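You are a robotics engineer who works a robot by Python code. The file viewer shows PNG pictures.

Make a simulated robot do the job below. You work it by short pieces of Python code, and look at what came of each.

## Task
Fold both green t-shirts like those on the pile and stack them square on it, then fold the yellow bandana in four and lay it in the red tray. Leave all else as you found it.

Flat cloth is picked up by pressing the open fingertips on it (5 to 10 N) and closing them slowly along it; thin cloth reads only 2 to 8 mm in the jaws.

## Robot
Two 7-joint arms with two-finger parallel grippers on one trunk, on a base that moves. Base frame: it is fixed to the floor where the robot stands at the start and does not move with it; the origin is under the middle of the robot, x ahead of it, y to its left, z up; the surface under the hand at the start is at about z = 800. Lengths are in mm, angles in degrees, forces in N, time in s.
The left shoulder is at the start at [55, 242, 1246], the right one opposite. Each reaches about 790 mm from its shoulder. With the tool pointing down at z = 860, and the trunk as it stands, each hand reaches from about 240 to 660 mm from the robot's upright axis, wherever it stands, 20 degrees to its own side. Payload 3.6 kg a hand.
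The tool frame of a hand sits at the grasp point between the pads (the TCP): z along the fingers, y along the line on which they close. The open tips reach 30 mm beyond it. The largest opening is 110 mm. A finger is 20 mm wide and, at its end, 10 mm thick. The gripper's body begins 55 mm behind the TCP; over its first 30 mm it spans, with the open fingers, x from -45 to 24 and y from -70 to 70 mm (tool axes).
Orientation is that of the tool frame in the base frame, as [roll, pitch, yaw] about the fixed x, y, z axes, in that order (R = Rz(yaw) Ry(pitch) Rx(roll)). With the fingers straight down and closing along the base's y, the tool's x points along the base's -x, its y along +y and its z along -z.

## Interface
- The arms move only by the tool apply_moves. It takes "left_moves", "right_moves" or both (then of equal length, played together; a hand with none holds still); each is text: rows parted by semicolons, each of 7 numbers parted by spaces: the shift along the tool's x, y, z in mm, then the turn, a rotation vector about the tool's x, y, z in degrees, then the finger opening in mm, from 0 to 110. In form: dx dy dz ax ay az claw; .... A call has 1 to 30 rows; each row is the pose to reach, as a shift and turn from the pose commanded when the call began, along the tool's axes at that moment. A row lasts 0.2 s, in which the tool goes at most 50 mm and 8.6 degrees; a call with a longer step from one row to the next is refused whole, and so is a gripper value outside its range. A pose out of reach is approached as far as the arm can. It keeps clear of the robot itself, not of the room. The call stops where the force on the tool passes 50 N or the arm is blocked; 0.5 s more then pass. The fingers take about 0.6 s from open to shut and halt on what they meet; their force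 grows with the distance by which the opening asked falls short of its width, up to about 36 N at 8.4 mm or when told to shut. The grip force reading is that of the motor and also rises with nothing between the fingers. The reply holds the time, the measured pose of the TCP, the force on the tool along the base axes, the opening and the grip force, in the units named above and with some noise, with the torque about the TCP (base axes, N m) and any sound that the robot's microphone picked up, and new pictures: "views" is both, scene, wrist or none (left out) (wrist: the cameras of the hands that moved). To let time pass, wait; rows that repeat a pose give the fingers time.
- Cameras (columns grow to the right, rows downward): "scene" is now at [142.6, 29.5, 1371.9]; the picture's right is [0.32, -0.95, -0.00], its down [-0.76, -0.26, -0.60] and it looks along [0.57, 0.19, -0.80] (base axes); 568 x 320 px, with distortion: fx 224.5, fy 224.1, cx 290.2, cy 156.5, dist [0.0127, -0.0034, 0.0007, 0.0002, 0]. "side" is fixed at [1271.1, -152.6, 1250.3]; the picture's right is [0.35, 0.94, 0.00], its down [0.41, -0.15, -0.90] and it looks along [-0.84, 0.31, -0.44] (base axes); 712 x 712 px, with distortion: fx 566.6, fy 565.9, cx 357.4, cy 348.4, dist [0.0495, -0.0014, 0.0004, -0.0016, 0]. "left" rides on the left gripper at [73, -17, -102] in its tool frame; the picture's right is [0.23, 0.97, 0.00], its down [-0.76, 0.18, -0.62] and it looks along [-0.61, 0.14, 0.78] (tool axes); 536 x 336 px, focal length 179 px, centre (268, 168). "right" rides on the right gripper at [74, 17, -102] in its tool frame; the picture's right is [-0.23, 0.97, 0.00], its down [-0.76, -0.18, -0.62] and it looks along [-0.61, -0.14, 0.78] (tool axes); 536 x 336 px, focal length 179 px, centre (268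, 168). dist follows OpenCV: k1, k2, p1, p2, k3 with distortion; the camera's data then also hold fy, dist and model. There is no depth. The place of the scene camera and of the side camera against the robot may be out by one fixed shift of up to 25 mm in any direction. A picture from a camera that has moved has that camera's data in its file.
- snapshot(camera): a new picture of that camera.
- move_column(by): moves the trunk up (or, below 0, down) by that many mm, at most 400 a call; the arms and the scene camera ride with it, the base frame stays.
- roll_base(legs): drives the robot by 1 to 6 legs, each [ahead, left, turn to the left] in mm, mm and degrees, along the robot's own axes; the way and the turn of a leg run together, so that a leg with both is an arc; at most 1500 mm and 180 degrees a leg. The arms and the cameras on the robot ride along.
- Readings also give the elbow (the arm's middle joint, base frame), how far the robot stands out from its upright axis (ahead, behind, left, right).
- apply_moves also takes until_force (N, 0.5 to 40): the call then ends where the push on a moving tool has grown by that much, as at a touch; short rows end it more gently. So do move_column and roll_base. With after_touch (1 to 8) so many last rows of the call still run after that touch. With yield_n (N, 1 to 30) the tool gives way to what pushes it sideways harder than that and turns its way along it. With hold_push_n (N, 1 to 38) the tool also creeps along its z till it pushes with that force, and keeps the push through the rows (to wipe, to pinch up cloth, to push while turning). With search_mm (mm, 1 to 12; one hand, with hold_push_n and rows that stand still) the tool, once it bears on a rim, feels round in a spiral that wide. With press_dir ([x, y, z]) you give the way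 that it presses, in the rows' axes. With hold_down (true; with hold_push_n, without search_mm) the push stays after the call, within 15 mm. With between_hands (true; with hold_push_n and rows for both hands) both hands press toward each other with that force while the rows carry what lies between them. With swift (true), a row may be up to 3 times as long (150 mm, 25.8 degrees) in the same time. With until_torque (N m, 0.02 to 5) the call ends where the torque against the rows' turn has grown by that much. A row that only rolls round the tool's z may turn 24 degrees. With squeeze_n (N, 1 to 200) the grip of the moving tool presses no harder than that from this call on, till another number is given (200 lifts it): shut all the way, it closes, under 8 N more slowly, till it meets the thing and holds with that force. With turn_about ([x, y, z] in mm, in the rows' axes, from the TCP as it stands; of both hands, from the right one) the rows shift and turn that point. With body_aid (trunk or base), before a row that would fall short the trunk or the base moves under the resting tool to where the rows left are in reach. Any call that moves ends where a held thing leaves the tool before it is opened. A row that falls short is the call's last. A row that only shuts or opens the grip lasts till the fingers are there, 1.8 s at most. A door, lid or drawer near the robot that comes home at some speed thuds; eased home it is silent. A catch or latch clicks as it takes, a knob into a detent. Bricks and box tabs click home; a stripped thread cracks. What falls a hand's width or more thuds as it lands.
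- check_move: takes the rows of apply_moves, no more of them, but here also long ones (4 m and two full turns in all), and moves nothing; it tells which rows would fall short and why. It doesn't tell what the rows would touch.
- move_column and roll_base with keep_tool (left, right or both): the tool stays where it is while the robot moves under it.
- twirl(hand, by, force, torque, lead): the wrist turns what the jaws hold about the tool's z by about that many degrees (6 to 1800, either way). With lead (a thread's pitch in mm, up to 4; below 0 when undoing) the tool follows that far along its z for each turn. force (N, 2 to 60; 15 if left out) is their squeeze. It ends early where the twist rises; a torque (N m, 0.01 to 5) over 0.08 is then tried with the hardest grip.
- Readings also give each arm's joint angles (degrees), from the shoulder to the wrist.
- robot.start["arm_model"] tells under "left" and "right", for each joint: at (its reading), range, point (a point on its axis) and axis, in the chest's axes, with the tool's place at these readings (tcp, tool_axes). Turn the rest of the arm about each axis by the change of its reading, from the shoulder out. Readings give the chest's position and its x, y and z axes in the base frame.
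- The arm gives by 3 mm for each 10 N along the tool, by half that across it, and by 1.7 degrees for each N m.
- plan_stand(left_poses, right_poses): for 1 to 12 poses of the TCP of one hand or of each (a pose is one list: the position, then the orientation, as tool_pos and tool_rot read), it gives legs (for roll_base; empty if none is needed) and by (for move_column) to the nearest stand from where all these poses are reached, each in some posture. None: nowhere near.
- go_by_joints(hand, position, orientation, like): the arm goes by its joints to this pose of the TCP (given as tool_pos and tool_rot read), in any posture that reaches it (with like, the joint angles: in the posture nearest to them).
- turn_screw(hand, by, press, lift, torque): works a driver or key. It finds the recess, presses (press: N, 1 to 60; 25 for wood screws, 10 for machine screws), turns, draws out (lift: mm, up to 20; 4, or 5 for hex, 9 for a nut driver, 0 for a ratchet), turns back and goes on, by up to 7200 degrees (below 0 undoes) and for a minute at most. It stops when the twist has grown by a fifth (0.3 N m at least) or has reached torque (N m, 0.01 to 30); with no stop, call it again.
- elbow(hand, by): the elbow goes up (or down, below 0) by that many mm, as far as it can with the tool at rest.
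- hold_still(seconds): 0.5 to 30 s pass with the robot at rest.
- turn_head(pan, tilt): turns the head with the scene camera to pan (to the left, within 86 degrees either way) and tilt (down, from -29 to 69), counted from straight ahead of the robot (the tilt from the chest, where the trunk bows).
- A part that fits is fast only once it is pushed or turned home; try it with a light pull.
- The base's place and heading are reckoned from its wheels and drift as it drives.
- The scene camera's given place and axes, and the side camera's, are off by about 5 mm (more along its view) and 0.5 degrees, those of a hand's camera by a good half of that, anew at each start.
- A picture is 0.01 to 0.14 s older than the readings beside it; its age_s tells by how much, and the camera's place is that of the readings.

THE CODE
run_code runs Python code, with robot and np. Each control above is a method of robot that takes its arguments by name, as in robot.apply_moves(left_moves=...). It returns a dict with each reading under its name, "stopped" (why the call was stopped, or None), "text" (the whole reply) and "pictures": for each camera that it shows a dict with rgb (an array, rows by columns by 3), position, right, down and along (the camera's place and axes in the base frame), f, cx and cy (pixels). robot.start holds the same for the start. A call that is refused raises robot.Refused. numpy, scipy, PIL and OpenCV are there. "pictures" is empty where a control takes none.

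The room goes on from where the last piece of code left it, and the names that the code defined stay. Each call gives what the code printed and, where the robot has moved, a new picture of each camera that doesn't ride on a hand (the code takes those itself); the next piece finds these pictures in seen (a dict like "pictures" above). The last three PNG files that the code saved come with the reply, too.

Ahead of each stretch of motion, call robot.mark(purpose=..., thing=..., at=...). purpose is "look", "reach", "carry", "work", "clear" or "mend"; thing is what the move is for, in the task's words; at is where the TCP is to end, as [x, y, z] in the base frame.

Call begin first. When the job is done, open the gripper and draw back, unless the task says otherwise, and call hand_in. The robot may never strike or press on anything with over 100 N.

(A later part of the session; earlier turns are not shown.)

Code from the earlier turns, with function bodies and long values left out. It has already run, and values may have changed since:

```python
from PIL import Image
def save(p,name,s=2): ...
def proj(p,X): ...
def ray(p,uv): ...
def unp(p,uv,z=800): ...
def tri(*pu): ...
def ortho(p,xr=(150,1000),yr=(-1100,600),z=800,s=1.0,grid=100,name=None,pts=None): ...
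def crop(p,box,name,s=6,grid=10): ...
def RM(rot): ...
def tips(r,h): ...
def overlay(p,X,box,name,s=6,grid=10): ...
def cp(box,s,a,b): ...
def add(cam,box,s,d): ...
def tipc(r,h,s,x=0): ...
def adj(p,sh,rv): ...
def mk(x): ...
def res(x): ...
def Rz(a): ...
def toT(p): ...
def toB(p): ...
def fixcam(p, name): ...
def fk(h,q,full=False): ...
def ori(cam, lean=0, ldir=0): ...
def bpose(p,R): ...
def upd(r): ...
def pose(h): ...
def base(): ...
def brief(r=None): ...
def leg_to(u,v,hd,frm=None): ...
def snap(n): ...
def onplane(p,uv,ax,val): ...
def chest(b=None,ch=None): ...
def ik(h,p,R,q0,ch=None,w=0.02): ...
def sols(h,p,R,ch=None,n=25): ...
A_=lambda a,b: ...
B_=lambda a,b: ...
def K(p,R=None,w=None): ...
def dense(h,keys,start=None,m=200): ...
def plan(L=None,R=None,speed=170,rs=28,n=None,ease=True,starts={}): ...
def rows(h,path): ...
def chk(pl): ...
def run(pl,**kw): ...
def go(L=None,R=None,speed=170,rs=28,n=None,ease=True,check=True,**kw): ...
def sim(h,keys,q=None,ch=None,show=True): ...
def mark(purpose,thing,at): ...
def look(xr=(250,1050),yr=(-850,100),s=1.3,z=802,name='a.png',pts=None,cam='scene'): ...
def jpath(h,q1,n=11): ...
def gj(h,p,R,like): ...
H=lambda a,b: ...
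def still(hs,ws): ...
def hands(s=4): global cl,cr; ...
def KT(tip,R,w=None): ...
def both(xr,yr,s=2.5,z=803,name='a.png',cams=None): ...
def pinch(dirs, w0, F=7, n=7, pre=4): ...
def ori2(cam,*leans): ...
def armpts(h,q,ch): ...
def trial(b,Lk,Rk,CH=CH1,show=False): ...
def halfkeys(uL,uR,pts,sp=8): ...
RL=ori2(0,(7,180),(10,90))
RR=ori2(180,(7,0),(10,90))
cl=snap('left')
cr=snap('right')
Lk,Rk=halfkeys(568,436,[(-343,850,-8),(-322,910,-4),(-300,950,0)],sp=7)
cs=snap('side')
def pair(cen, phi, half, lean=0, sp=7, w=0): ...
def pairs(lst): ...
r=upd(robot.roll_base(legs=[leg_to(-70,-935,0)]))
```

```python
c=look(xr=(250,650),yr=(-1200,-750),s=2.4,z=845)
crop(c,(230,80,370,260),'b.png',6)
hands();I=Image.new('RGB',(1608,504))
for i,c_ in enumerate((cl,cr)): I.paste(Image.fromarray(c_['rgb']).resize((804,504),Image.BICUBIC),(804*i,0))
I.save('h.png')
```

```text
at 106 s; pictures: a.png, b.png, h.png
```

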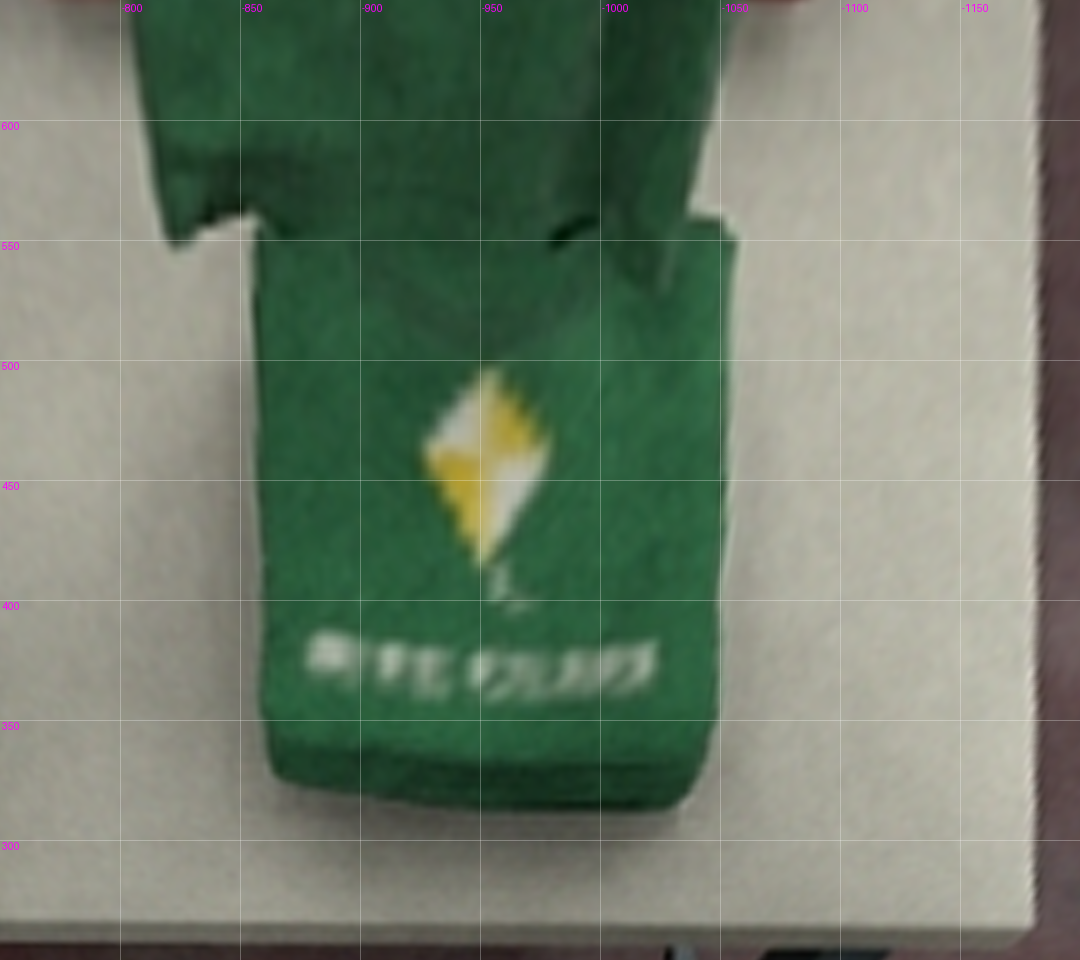

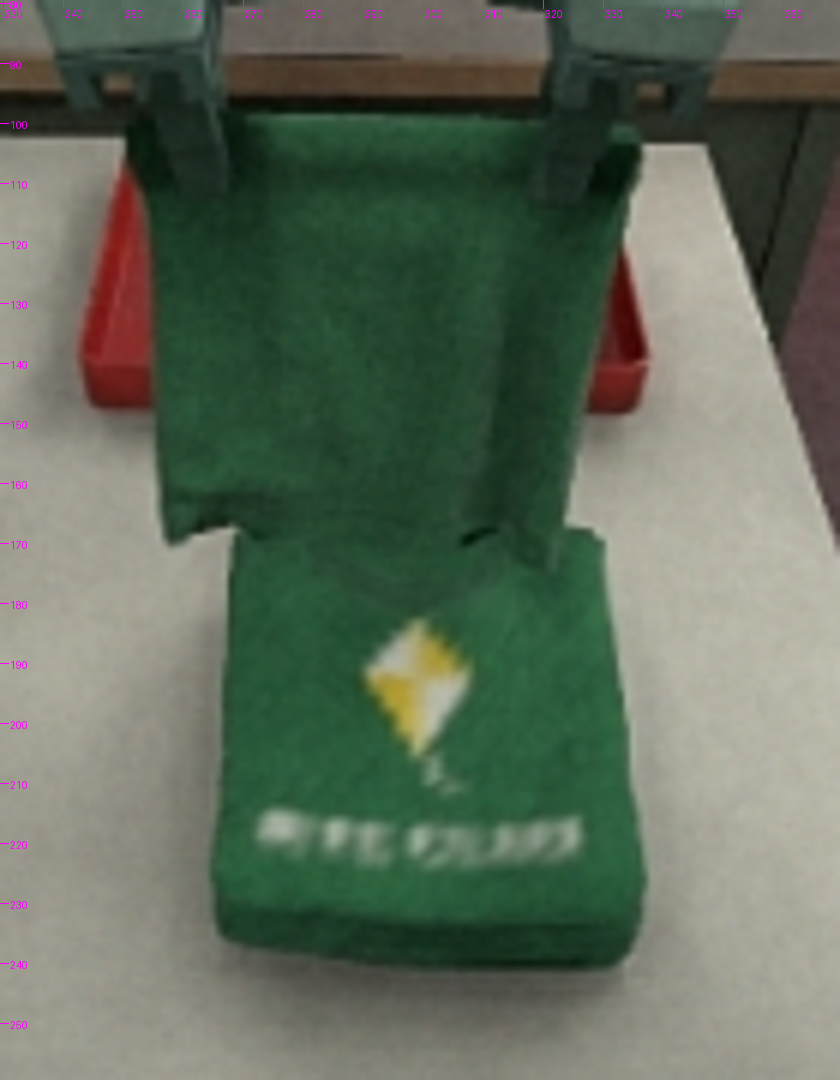

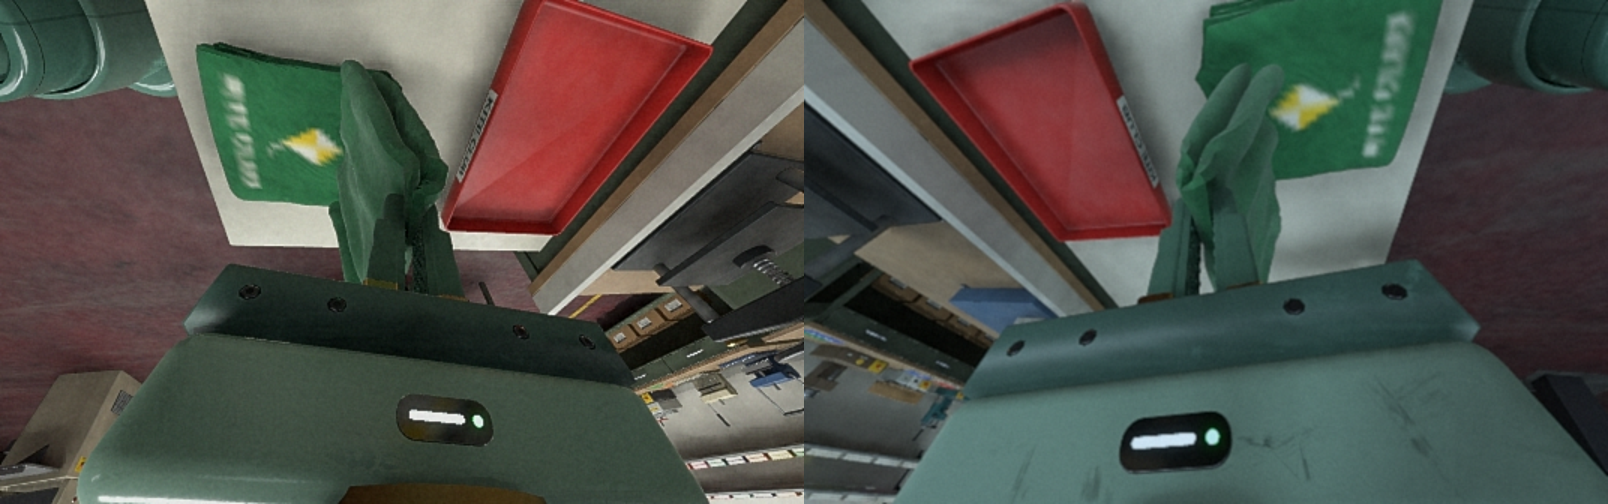

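```python
both(((280,620),(280,620)),((-1080,-820),(-1080,-820)),s=2.8,z=845)
path=[(555,1092,13),(570,1082,14),(556,1066,16),(530,1040,20),(488,1000,27),(438,950,35),(392,904,43),(366,881,47)]
VP=-952
kk=pairs([([u,VP if i else -945,z],90,66,l) for i,(u,z,l) in enumerate(path)])
pl=plan(**kk,speed=120);chk(pl)
sim('left',kk['L']);sim('right',kk['R'])
```

```text
18 rows: every row is in reach
left [ 548. -875. 1121.] [100  10 -93  56 118 -92 -16] err 0.0 0.0 el [ 289. -661. 1296.]
left [ 563. -882. 1111.] [ 99   6 -93  49 116 -90 -20] err 0.0 0.0 el [ 290. -680. 1288.]
left [ 548. -882. 1095.] [ 98  10 -94  60 112 -86 -14] err 0.0 0.0 el [ 289. -657. 1283.]
left [ 520. -882. 1068.] [ 96  16 -97  75 102 -81  -5] err 0.0 0.0 el [ 286. -626. 1274.]
left [ 474. -882. 1027.] [  92   21 -100   93   83  -78   11] err 0.0 0.0 el [ 279. -598. 1251.]
left [ 421. -882.  974.] [  84   24 -104  107   62  -82   30] err 0.0 0.0 el [ 269. -584. 1207.]
left [ 372. -882.  926.] [  74   23 -109  113   43  -92   44] err 0.0 0.0 el [ 253. -585. 1155.]
left [ 344. -882.  901.] [  68   23 -112  114   35  -97   50] err 0.0 0.0 el [ 241. -589. 1127.]
right [  548. -1015.  1121.] [  93   14  -79   59  111 -101  -15] err 0.0 0.0 el [  281. -1216.  1266.]
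right [  563. -1022.  1111.] [ 92  13 -79  55 108 -99 -20] err 0.0 0.0 el [  282. -1210.  1261.]
right [  548. -1022.  1095.] [ 90  17 -80  65 105 -96 -15] err 0.0 0.0 el [  277. -1232.  1249.]
right [  520. -1022.  1068.] [ 87  23 -82  80  96 -91  -8] err 0.0 0.0 el [  266. -1264.  1230.]
right [  474. -1022.  1027.] [ 80  30 -84  97  80 -87   3] err 0.0 0.0 el [  247. -1297.  1199.]
right [  421. -1022.   974.] [ 70  34 -88 111  59 -87  16] err 0.0 0.0 el [  220. -1318.  1156.]
right [  372. -1022.   926.] [ 60  36 -93 118  37 -89  26] err 0.0 0.0 el [  190. -1325.  1113.]
right [  344. -1022.   901.] [ 54  36 -96 119  25 -90  31] err 0.0 0.0 el [  173. -1326.  1091.]
at 106 s; pictures: scene, side, a.png
```

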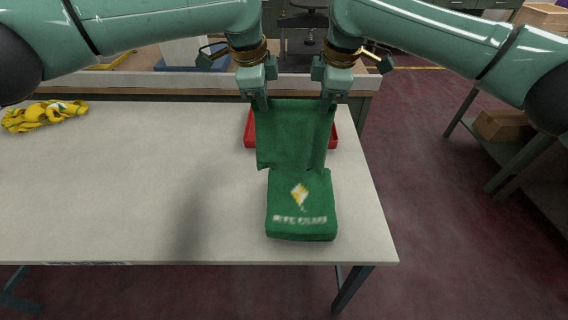

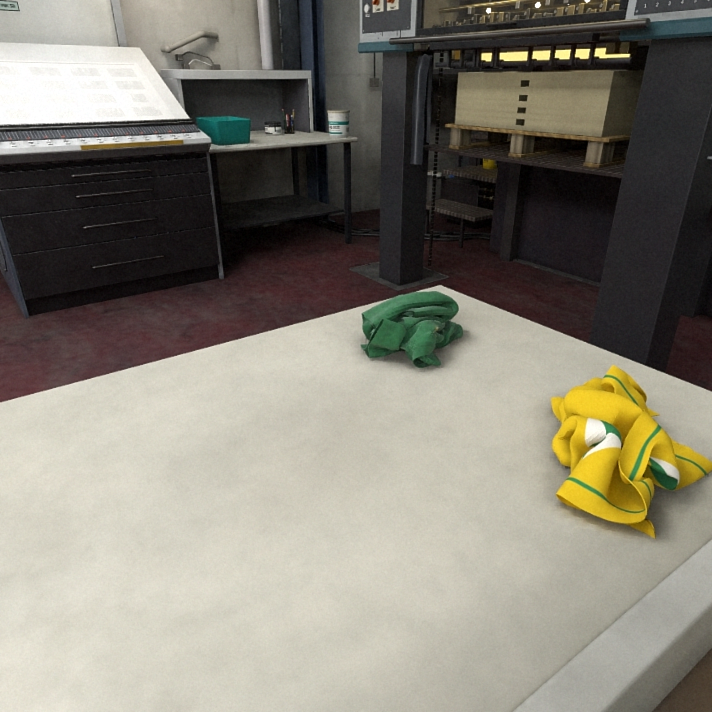

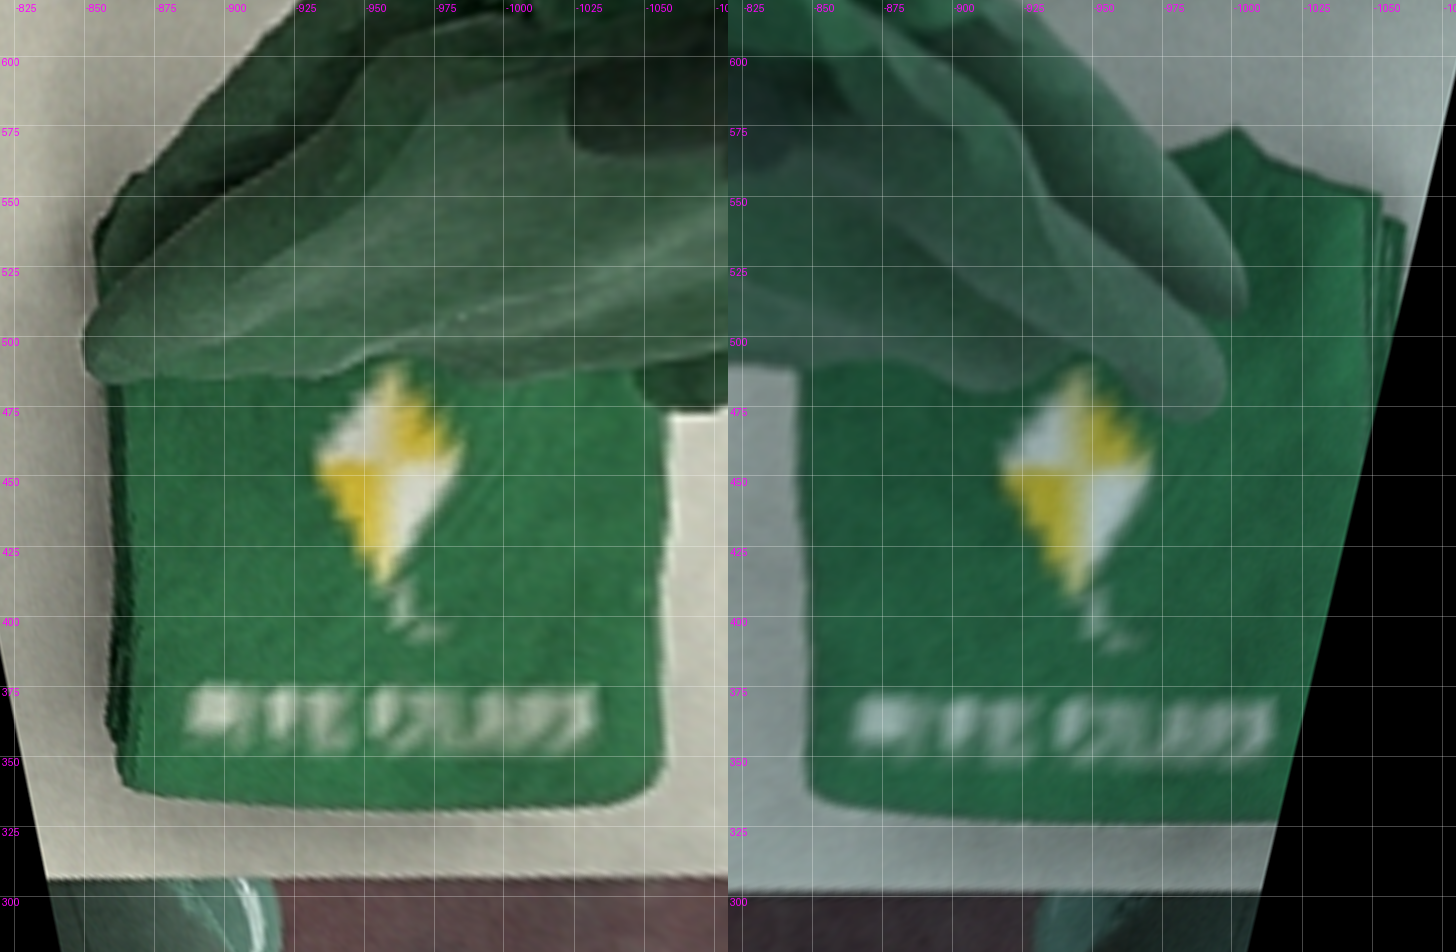

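```python
path=[(555,1096,13),(570,1086,14),(556,1070,16),(530,1044,20),(488,1004,27),(438,954,35),(394,910,43),(370,888,47)]
VP=-951
mark('carry','folded green t-shirt onto the pile',[335,-951,895])
go(**pairs([([u,VP if i else -945,z],90,66,l) for i,(u,z,l) in enumerate(path)]),speed=110)
c=look(xr=(250,650),yr=(-1200,-750),s=2.4,z=870)
def wide():
    global cl,cr
    cl=snap('left');cr=snap('right');I=Image.new('RGB',(1608,504))
    for i,c_ in enumerate((cl,cr)): I.paste(Image.fromarray(c_['rgb']).resize((804,504),Image.BICUBIC),(804*i,0))
    I.save('h.png')
wide()
```

```text
19 rows: every row is in reach
left [ 347.6 -881.2  908.2] z [ 0.72 -0.12 -0.68] x [ 0.09  0.99 -0.08] w 7.0 g 26.2 F [ 0.  -1.6 -0.3] q [  74   21 -116  115   38  -96   54] el [ 255. -595. 1151.]
right [  349.4 -1020.7   908.8] z [ 0.73  0.12 -0.68] x [ 0.09 -0.99 -0.09] w 8.9 g 25.1 F [-0.7  1.1  1.2] q [ 57  36 -98 119  27 -90  33] el [  182. -1325.  1102.]
t 110.5 base [ -79.  -919.8   -0.6] chest [ -45. -921. 1270.] bow 4.8
at 111 s; pictures: scene, side, a.png, h.png
```

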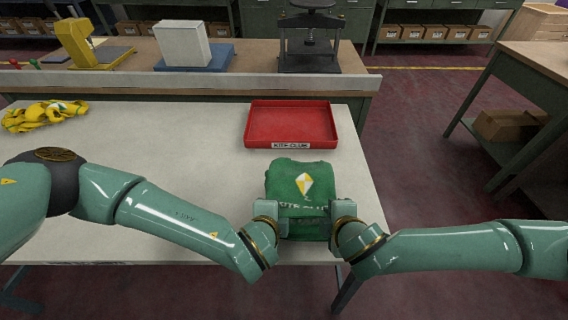

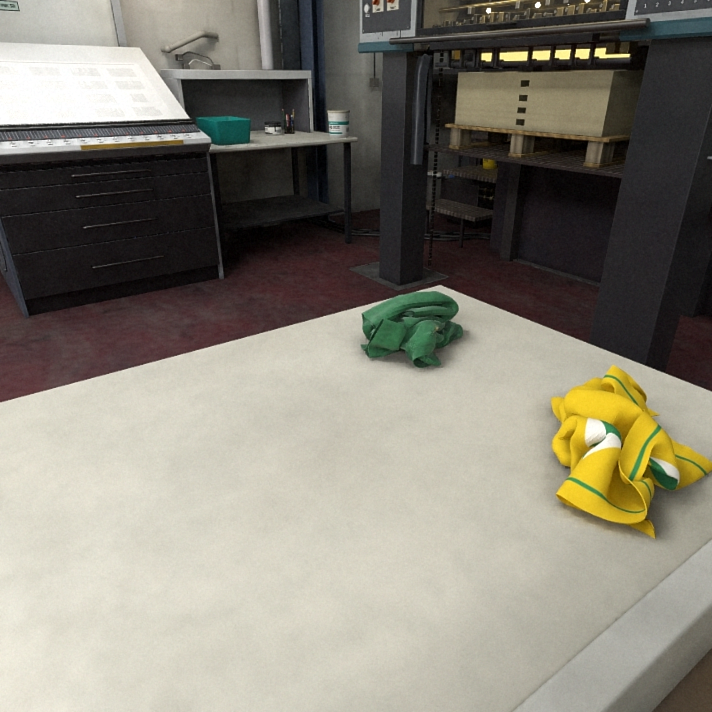

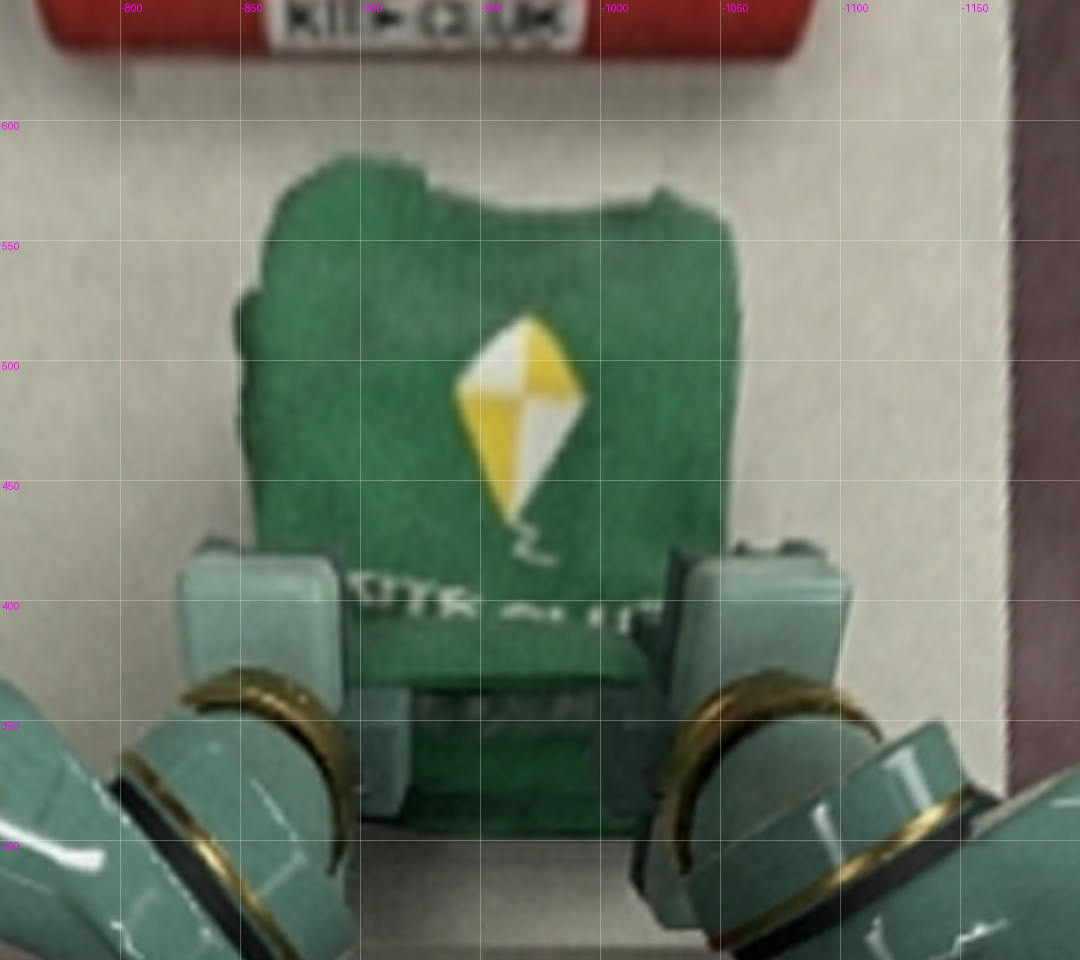

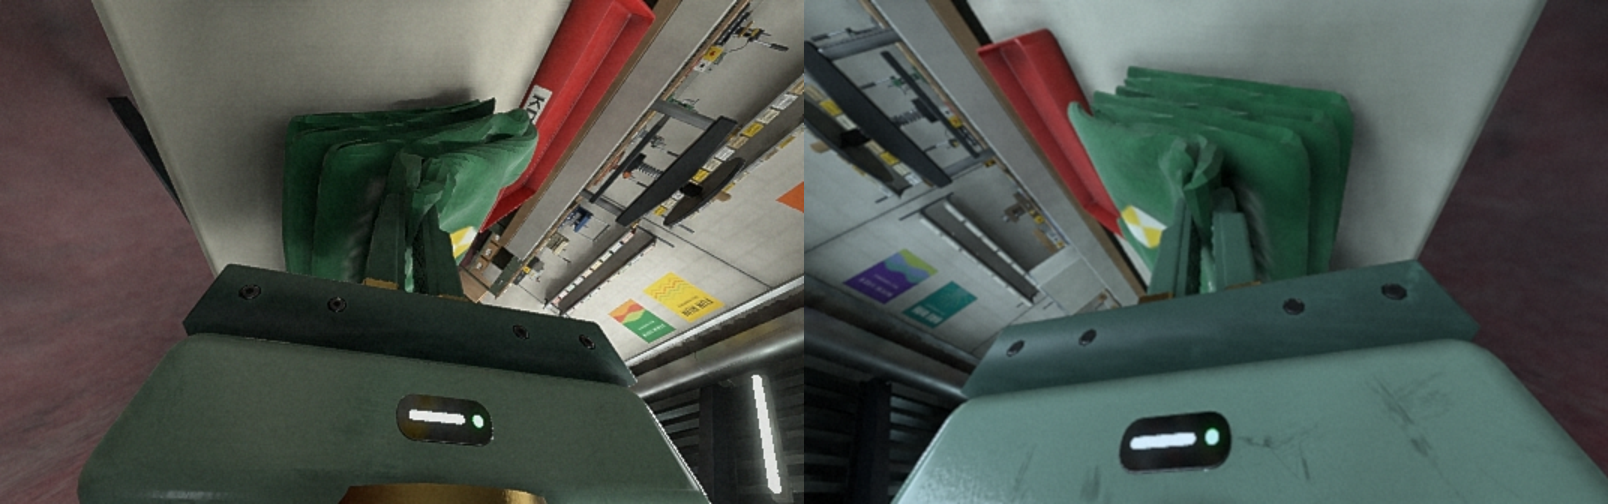

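```python
crop(cl,(180,55,380,190),'a.png',6,0);crop(cr,(165,35,375,190),'b.png',6,0);crop(c,(250,145,350,245),'c.png',9,0)
```

```text
at 111 s; pictures: a.png, b.png, c.png
```

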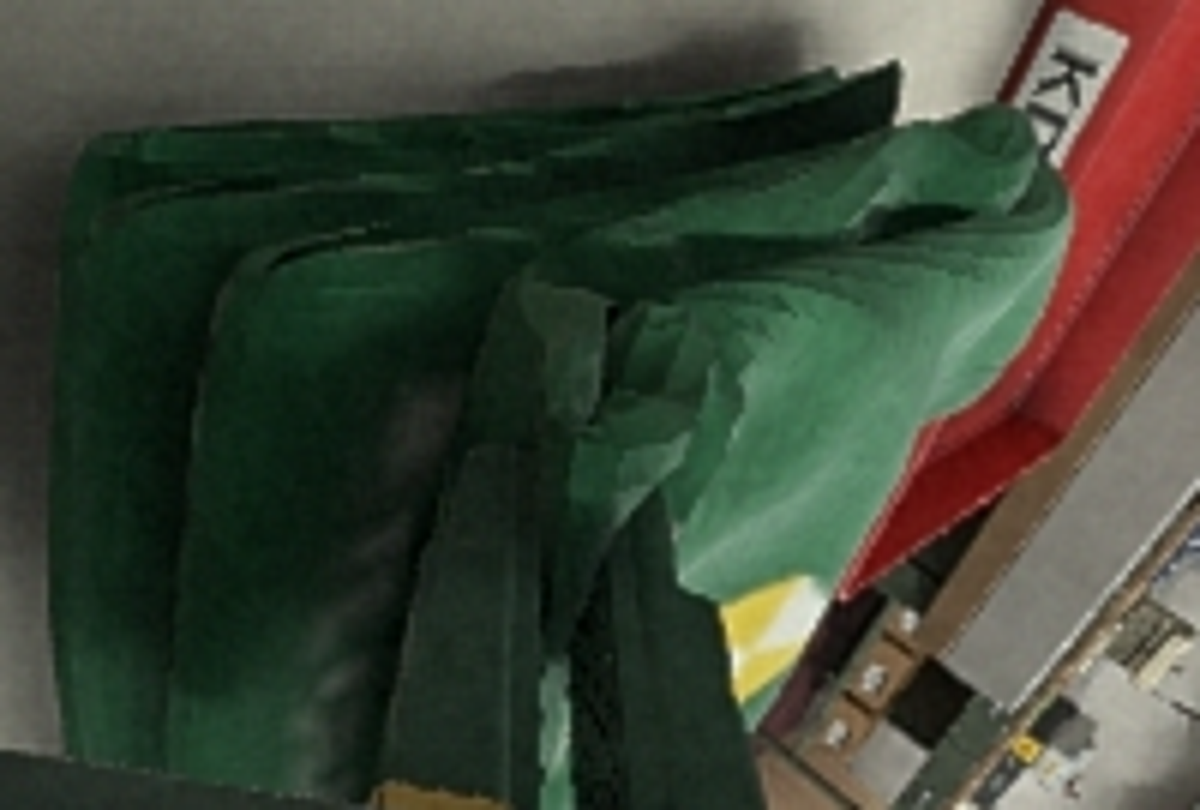

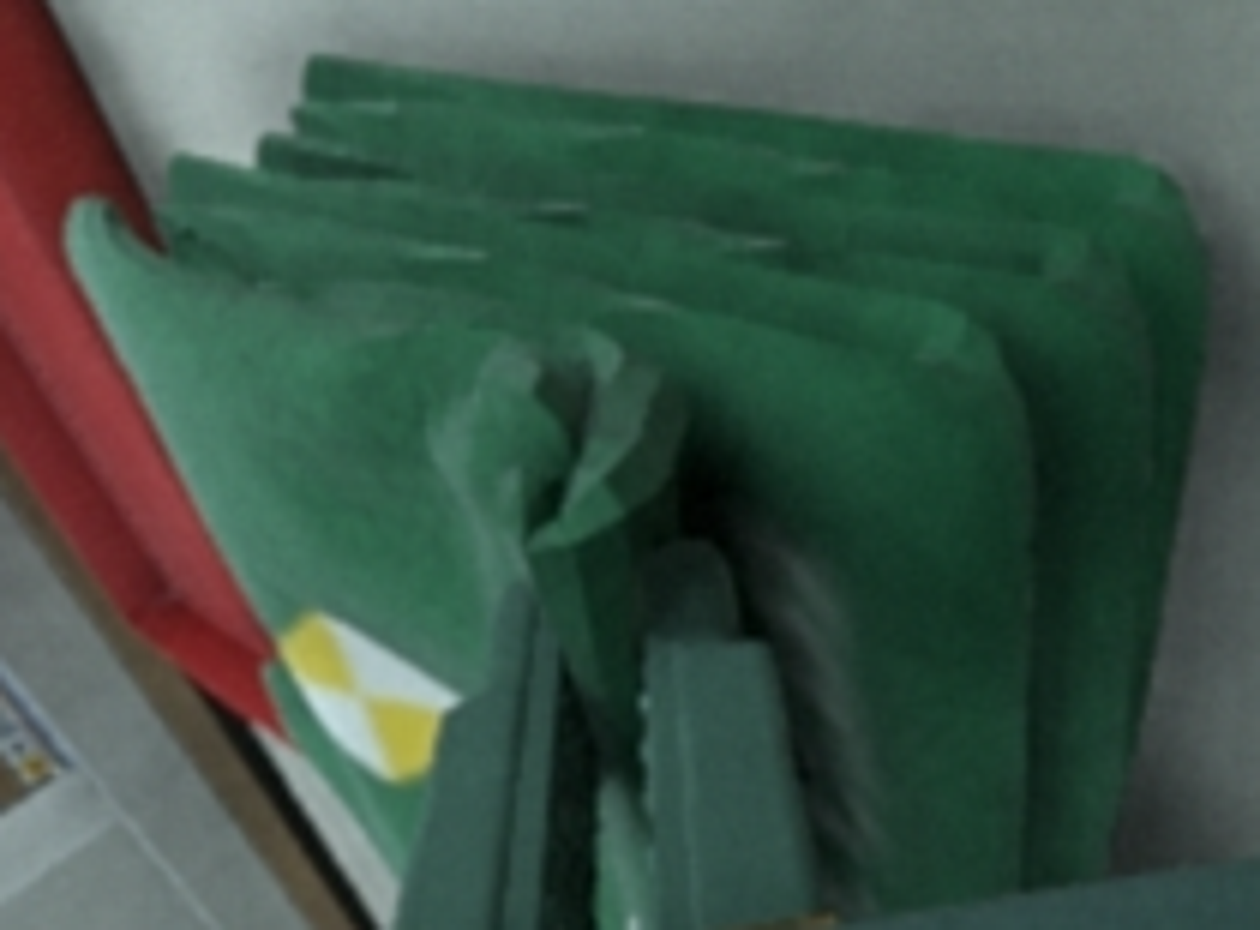

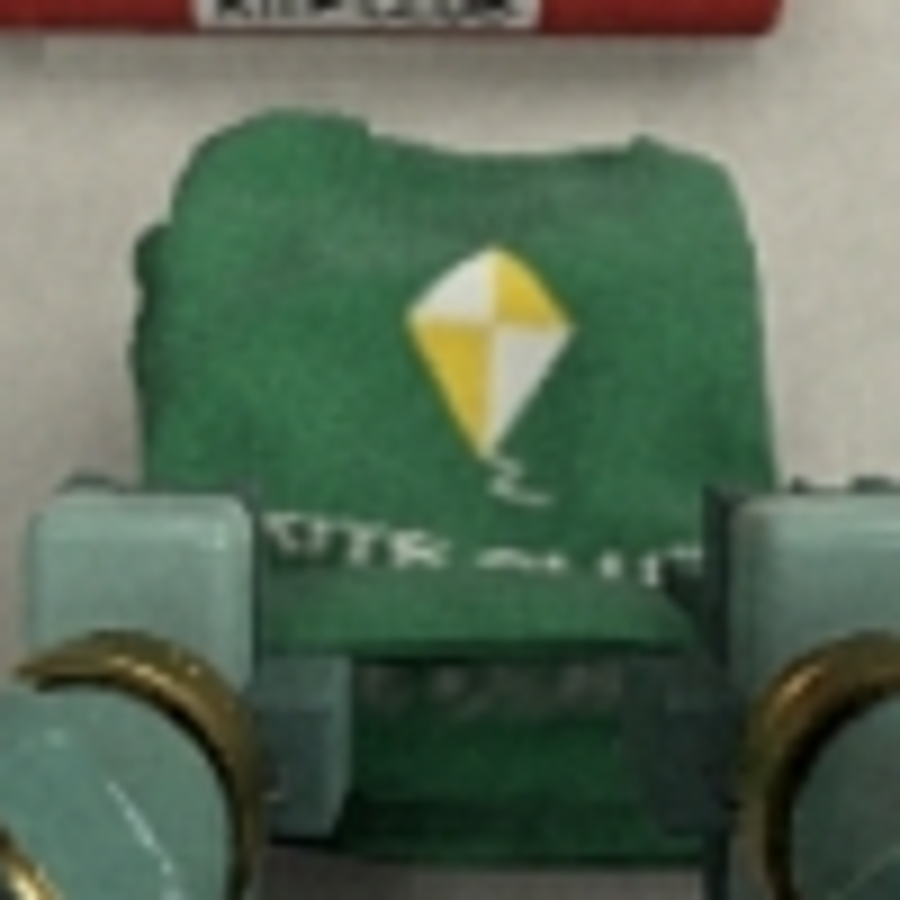

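```python
go(**pairs([([356,-950,879],92,66,52)]),speed=50)
mark('clear','folded green t-shirt on the pile',[290,-950,960])
pl={}
for h in('left','right'):
    p,R=pose(h);up=R[:,1]*np.sign(R[2,1]);z=R[:,2]
    back=np.array([-1,0,.25]);back/=np.linalg.norm(back)
    pl[h]=[(p+up*3,R,18),(p+up*8,R,30),(p+up*10,R,36),(p+up*10+back*10,R,36),(p+up*10+back*25,R,36),(p+up*10+back*42+[0,0,3],R,36),(p+up*10+back*52+[0,0,18],R,36),(p+up*10+back*55+[0,0,45],R,36),(p+up*10+back*55+[0,0,65],R,36)]
if chk(pl): run(pl)
c=look(xr=(250,650),yr=(-1200,-750),s=2.4,z=875)
wide()
```

```text
3 rows: every row is in reach
left [ 330.7 -880.8  897.8] z [ 0.79 -0.1  -0.61] x [ 0.06  1.   -0.08] w 7.0 g 25.9 F [ 0.5 -1.   0.2] q [  68   20 -117  114   33 -106   60] el [ 243. -602. 1123.]
right [  334.7 -1020.5   897.5] z [ 0.78  0.15 -0.61] x [ 0.13 -0.99 -0.07] w 8.9 g 25.2 F [-1.   1.1  2.2] q [  54   36 -101  120   16  -90   35] el [  170. -1328.  1090.]
t 111.8 base [ -79.  -919.8   -0.6] chest [ -45. -921. 1270.] bow 4.8
9 rows: left hand would fall short: row 8, 9 (row 8: the arm would meet the robot's body; short by 27.0 mm and 0.0 degrees; the last pose is in reach with the trunk moved by 50.0 mm; with body_aid the robot looks for a place from which the rows are in reach)
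at 114 s; pictures: scene, side, a.png, h.png
```

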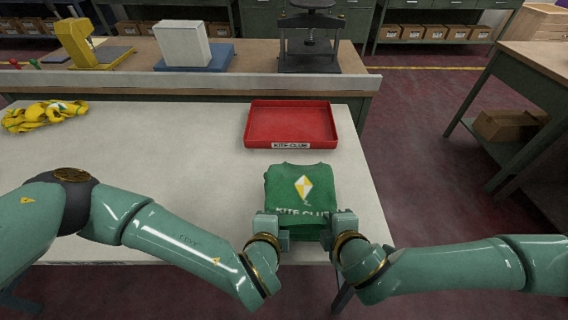

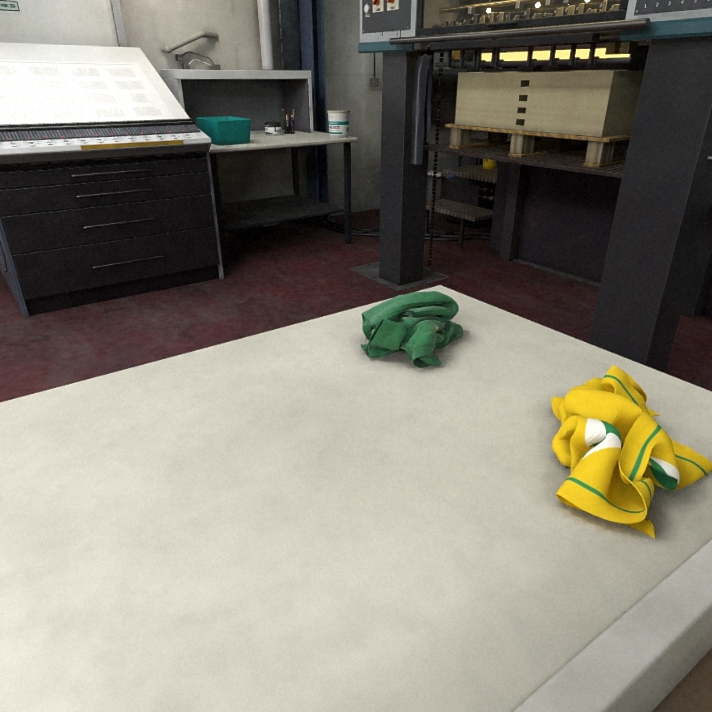

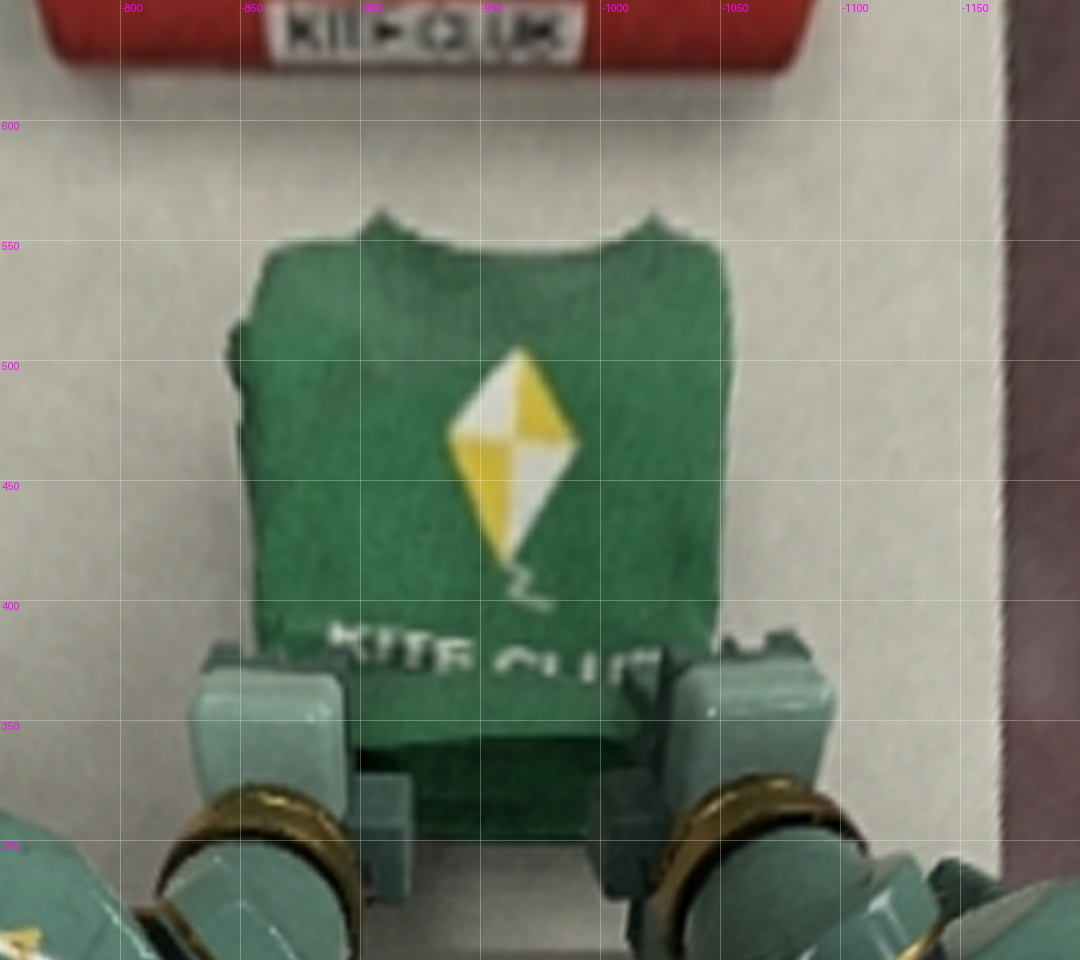

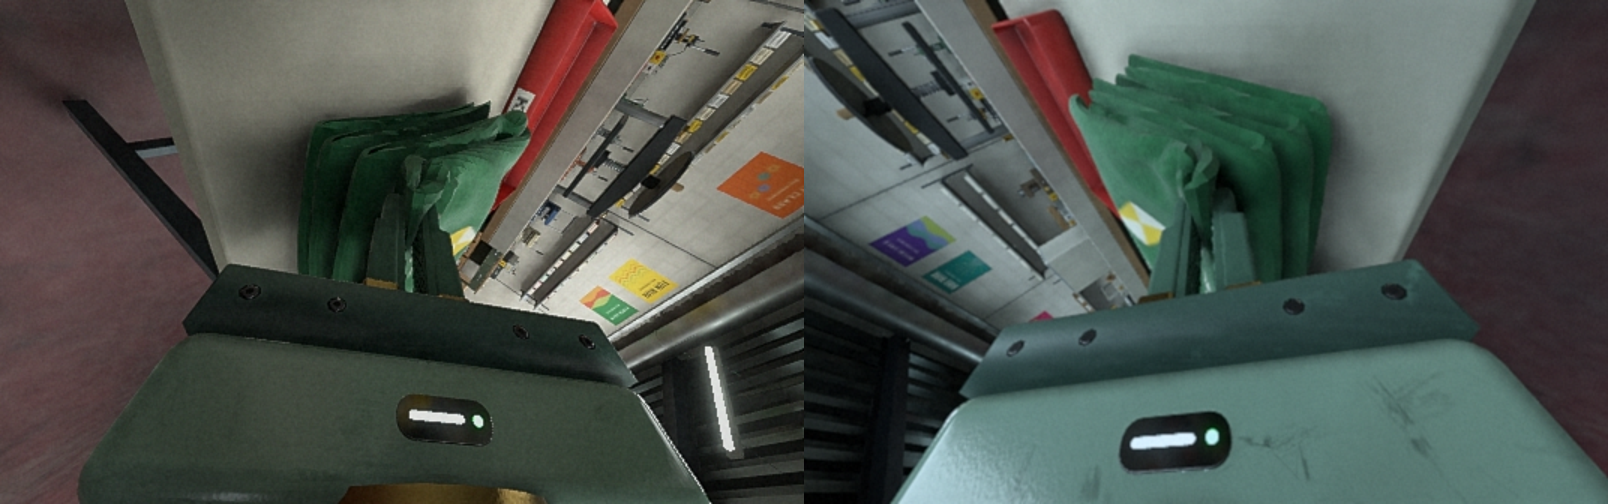

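```python
def release_slide(phi=92,half=66,lean=52,dist=48):
    pl={};starts={}
    for h in('left','right'):
        p,R=pose(h);up=R[:,1]*np.sign(R[2,1])
        back=np.array([np.cos(np.radians(phi+90)),np.sin(np.radians(phi+90)),.25]);back/=np.linalg.norm(back)
        pl[h]=[(p+up*3,R,18),(p+up*8,R,30),(p+up*10,R,36),(p+up*10+back*10,R,36),(p+up*10+back*26,R,36),(p+up*10+back*dist*.9+[0,0,3],R,36)]
        starts[h]=pl[h][-1]
    return pl,starts
pl,starts=release_slide()
p2=plan(**pairs([([303,-950,925],92,80,42,7,40),([320,-950,975],91,120,25,4,50),([380,-930,1000],90,170,10,0,60)]),starts=starts,speed=150,rs=32)
pl={h:pl[h]+p2[h] for h in pl}
if chk(pl): run(pl)
c=look(xr=(250,650),yr=(-1200,-750),s=2.4,z=875)
wide()
```

```text
15 rows: every row is in reach
left [ 373.8 -760.2 1029.6] z [ 0.17  0.   -0.98] x [-0.  1.  0.] w 59.7 g 0.0 F [ 0.3 -0.1 -0.1] q [  87   42  -90  114  104 -102   15] el [ 227. -494. 1234.]
right [  375.5 -1098.9  1029.4] z [ 0.17  0.   -0.99] x [ 0. -1. -0.] w 59.9 g 0.0 F [-0.1  0.3  0.2] q [  79   43  -81  113  105 -109   13] el [  210. -1357.  1207.]
t 120.0 base [ -79.  -919.9   -0.6] chest [ -45. -921. 1270.] bow 4.8
at 120 s; pictures: scene, side, a.png, h.png
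```

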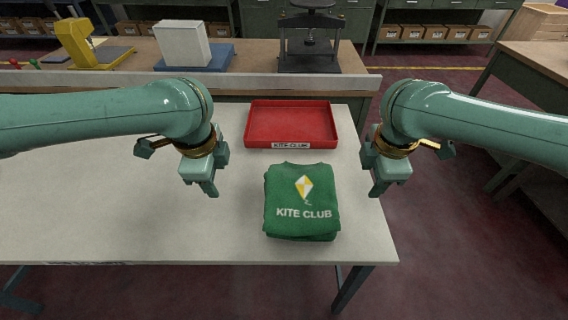

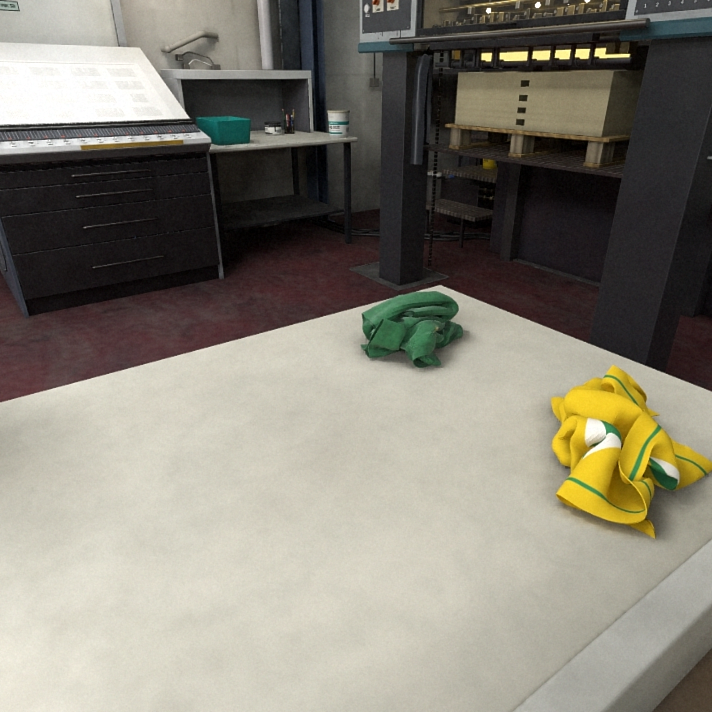

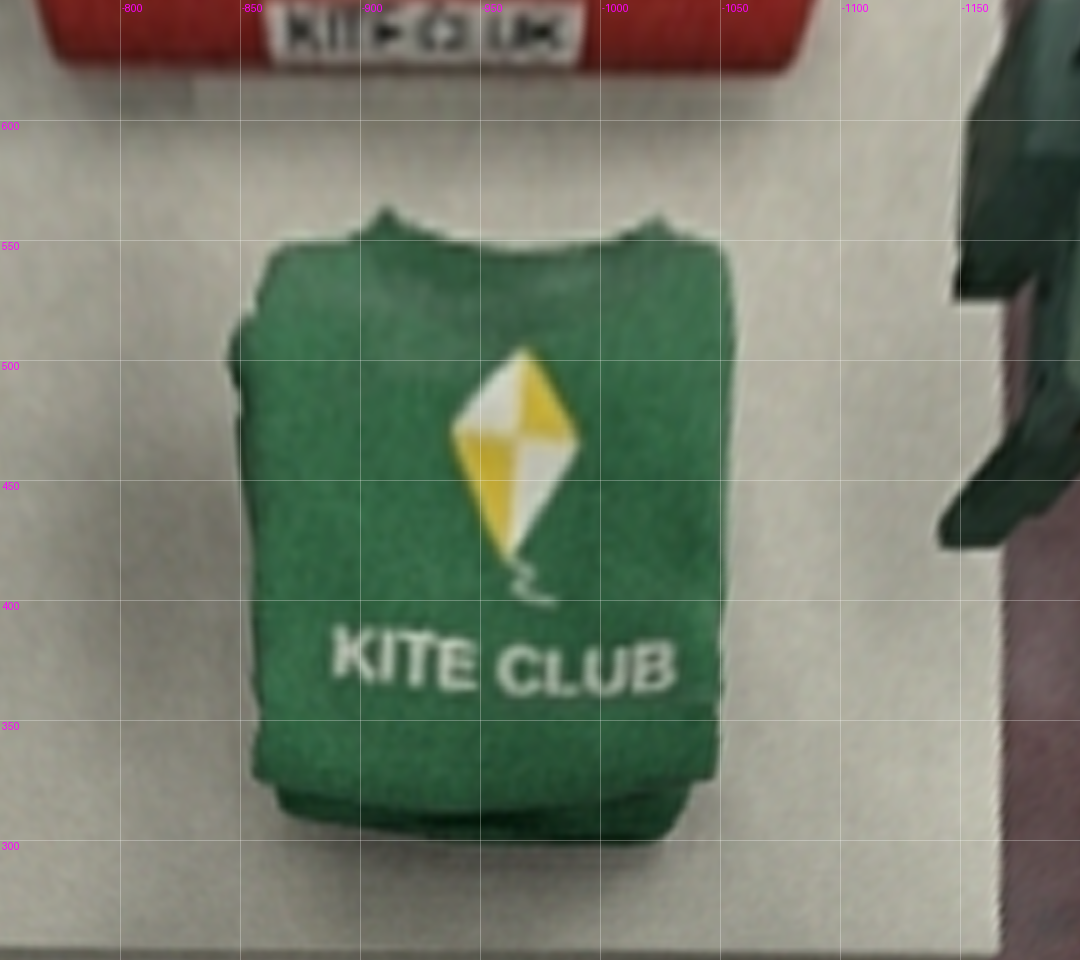

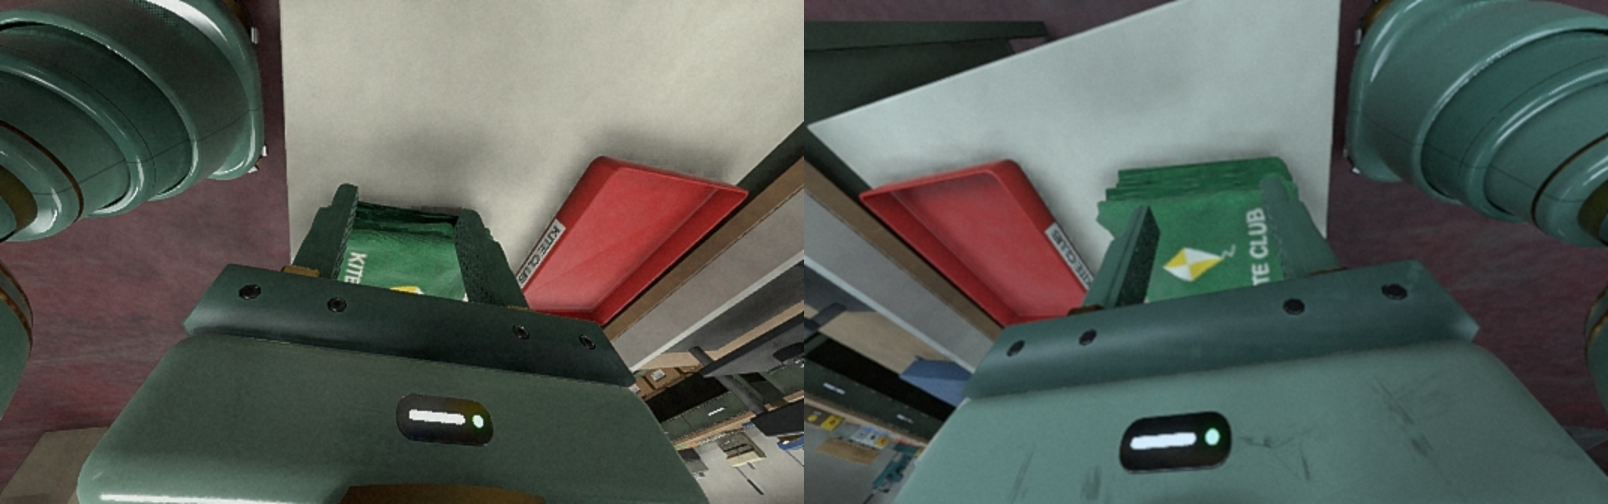

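```python
mark('reach','crumpled green t-shirt',[470,160,1030])
r=upd(robot.roll_base(legs=[leg_to(20,0,0)]));brief(r)
c=look(xr=(250,1050),yr=(-700,450),s=1.2,z=800)
cl=snap('left');save(cl,'b.png',2.5)
cs=snap('side');crop(cs,(345,275,480,380),'c.png',10,10)
```

```text
left [ 458.4  189.3 1029.8] z [ 0.18  0.01 -0.98] x [-0.02  1.    0.  ] w 59.7 g 0.1 F [-0.  -0.1  0.1] q [  87   42  -90  114  104 -102   15] el [ 307.  451. 1235.]
right [ 466.7 -149.4 1029.4] z [ 0.17  0.01 -0.98] x [ 0.02 -1.   -0.  ] w 59.9 g 0.1 F [ 0.2  0.3 -0.2] q [  79   43  -81  113  105 -109   13] el [ 307. -411. 1207.]
t 125.5 base [15.3 19.3  0.6] chest [  42.   20. 1270.] bow 4.8
at 125 s; pictures: scene, side, a.png, b.png, c.png
```

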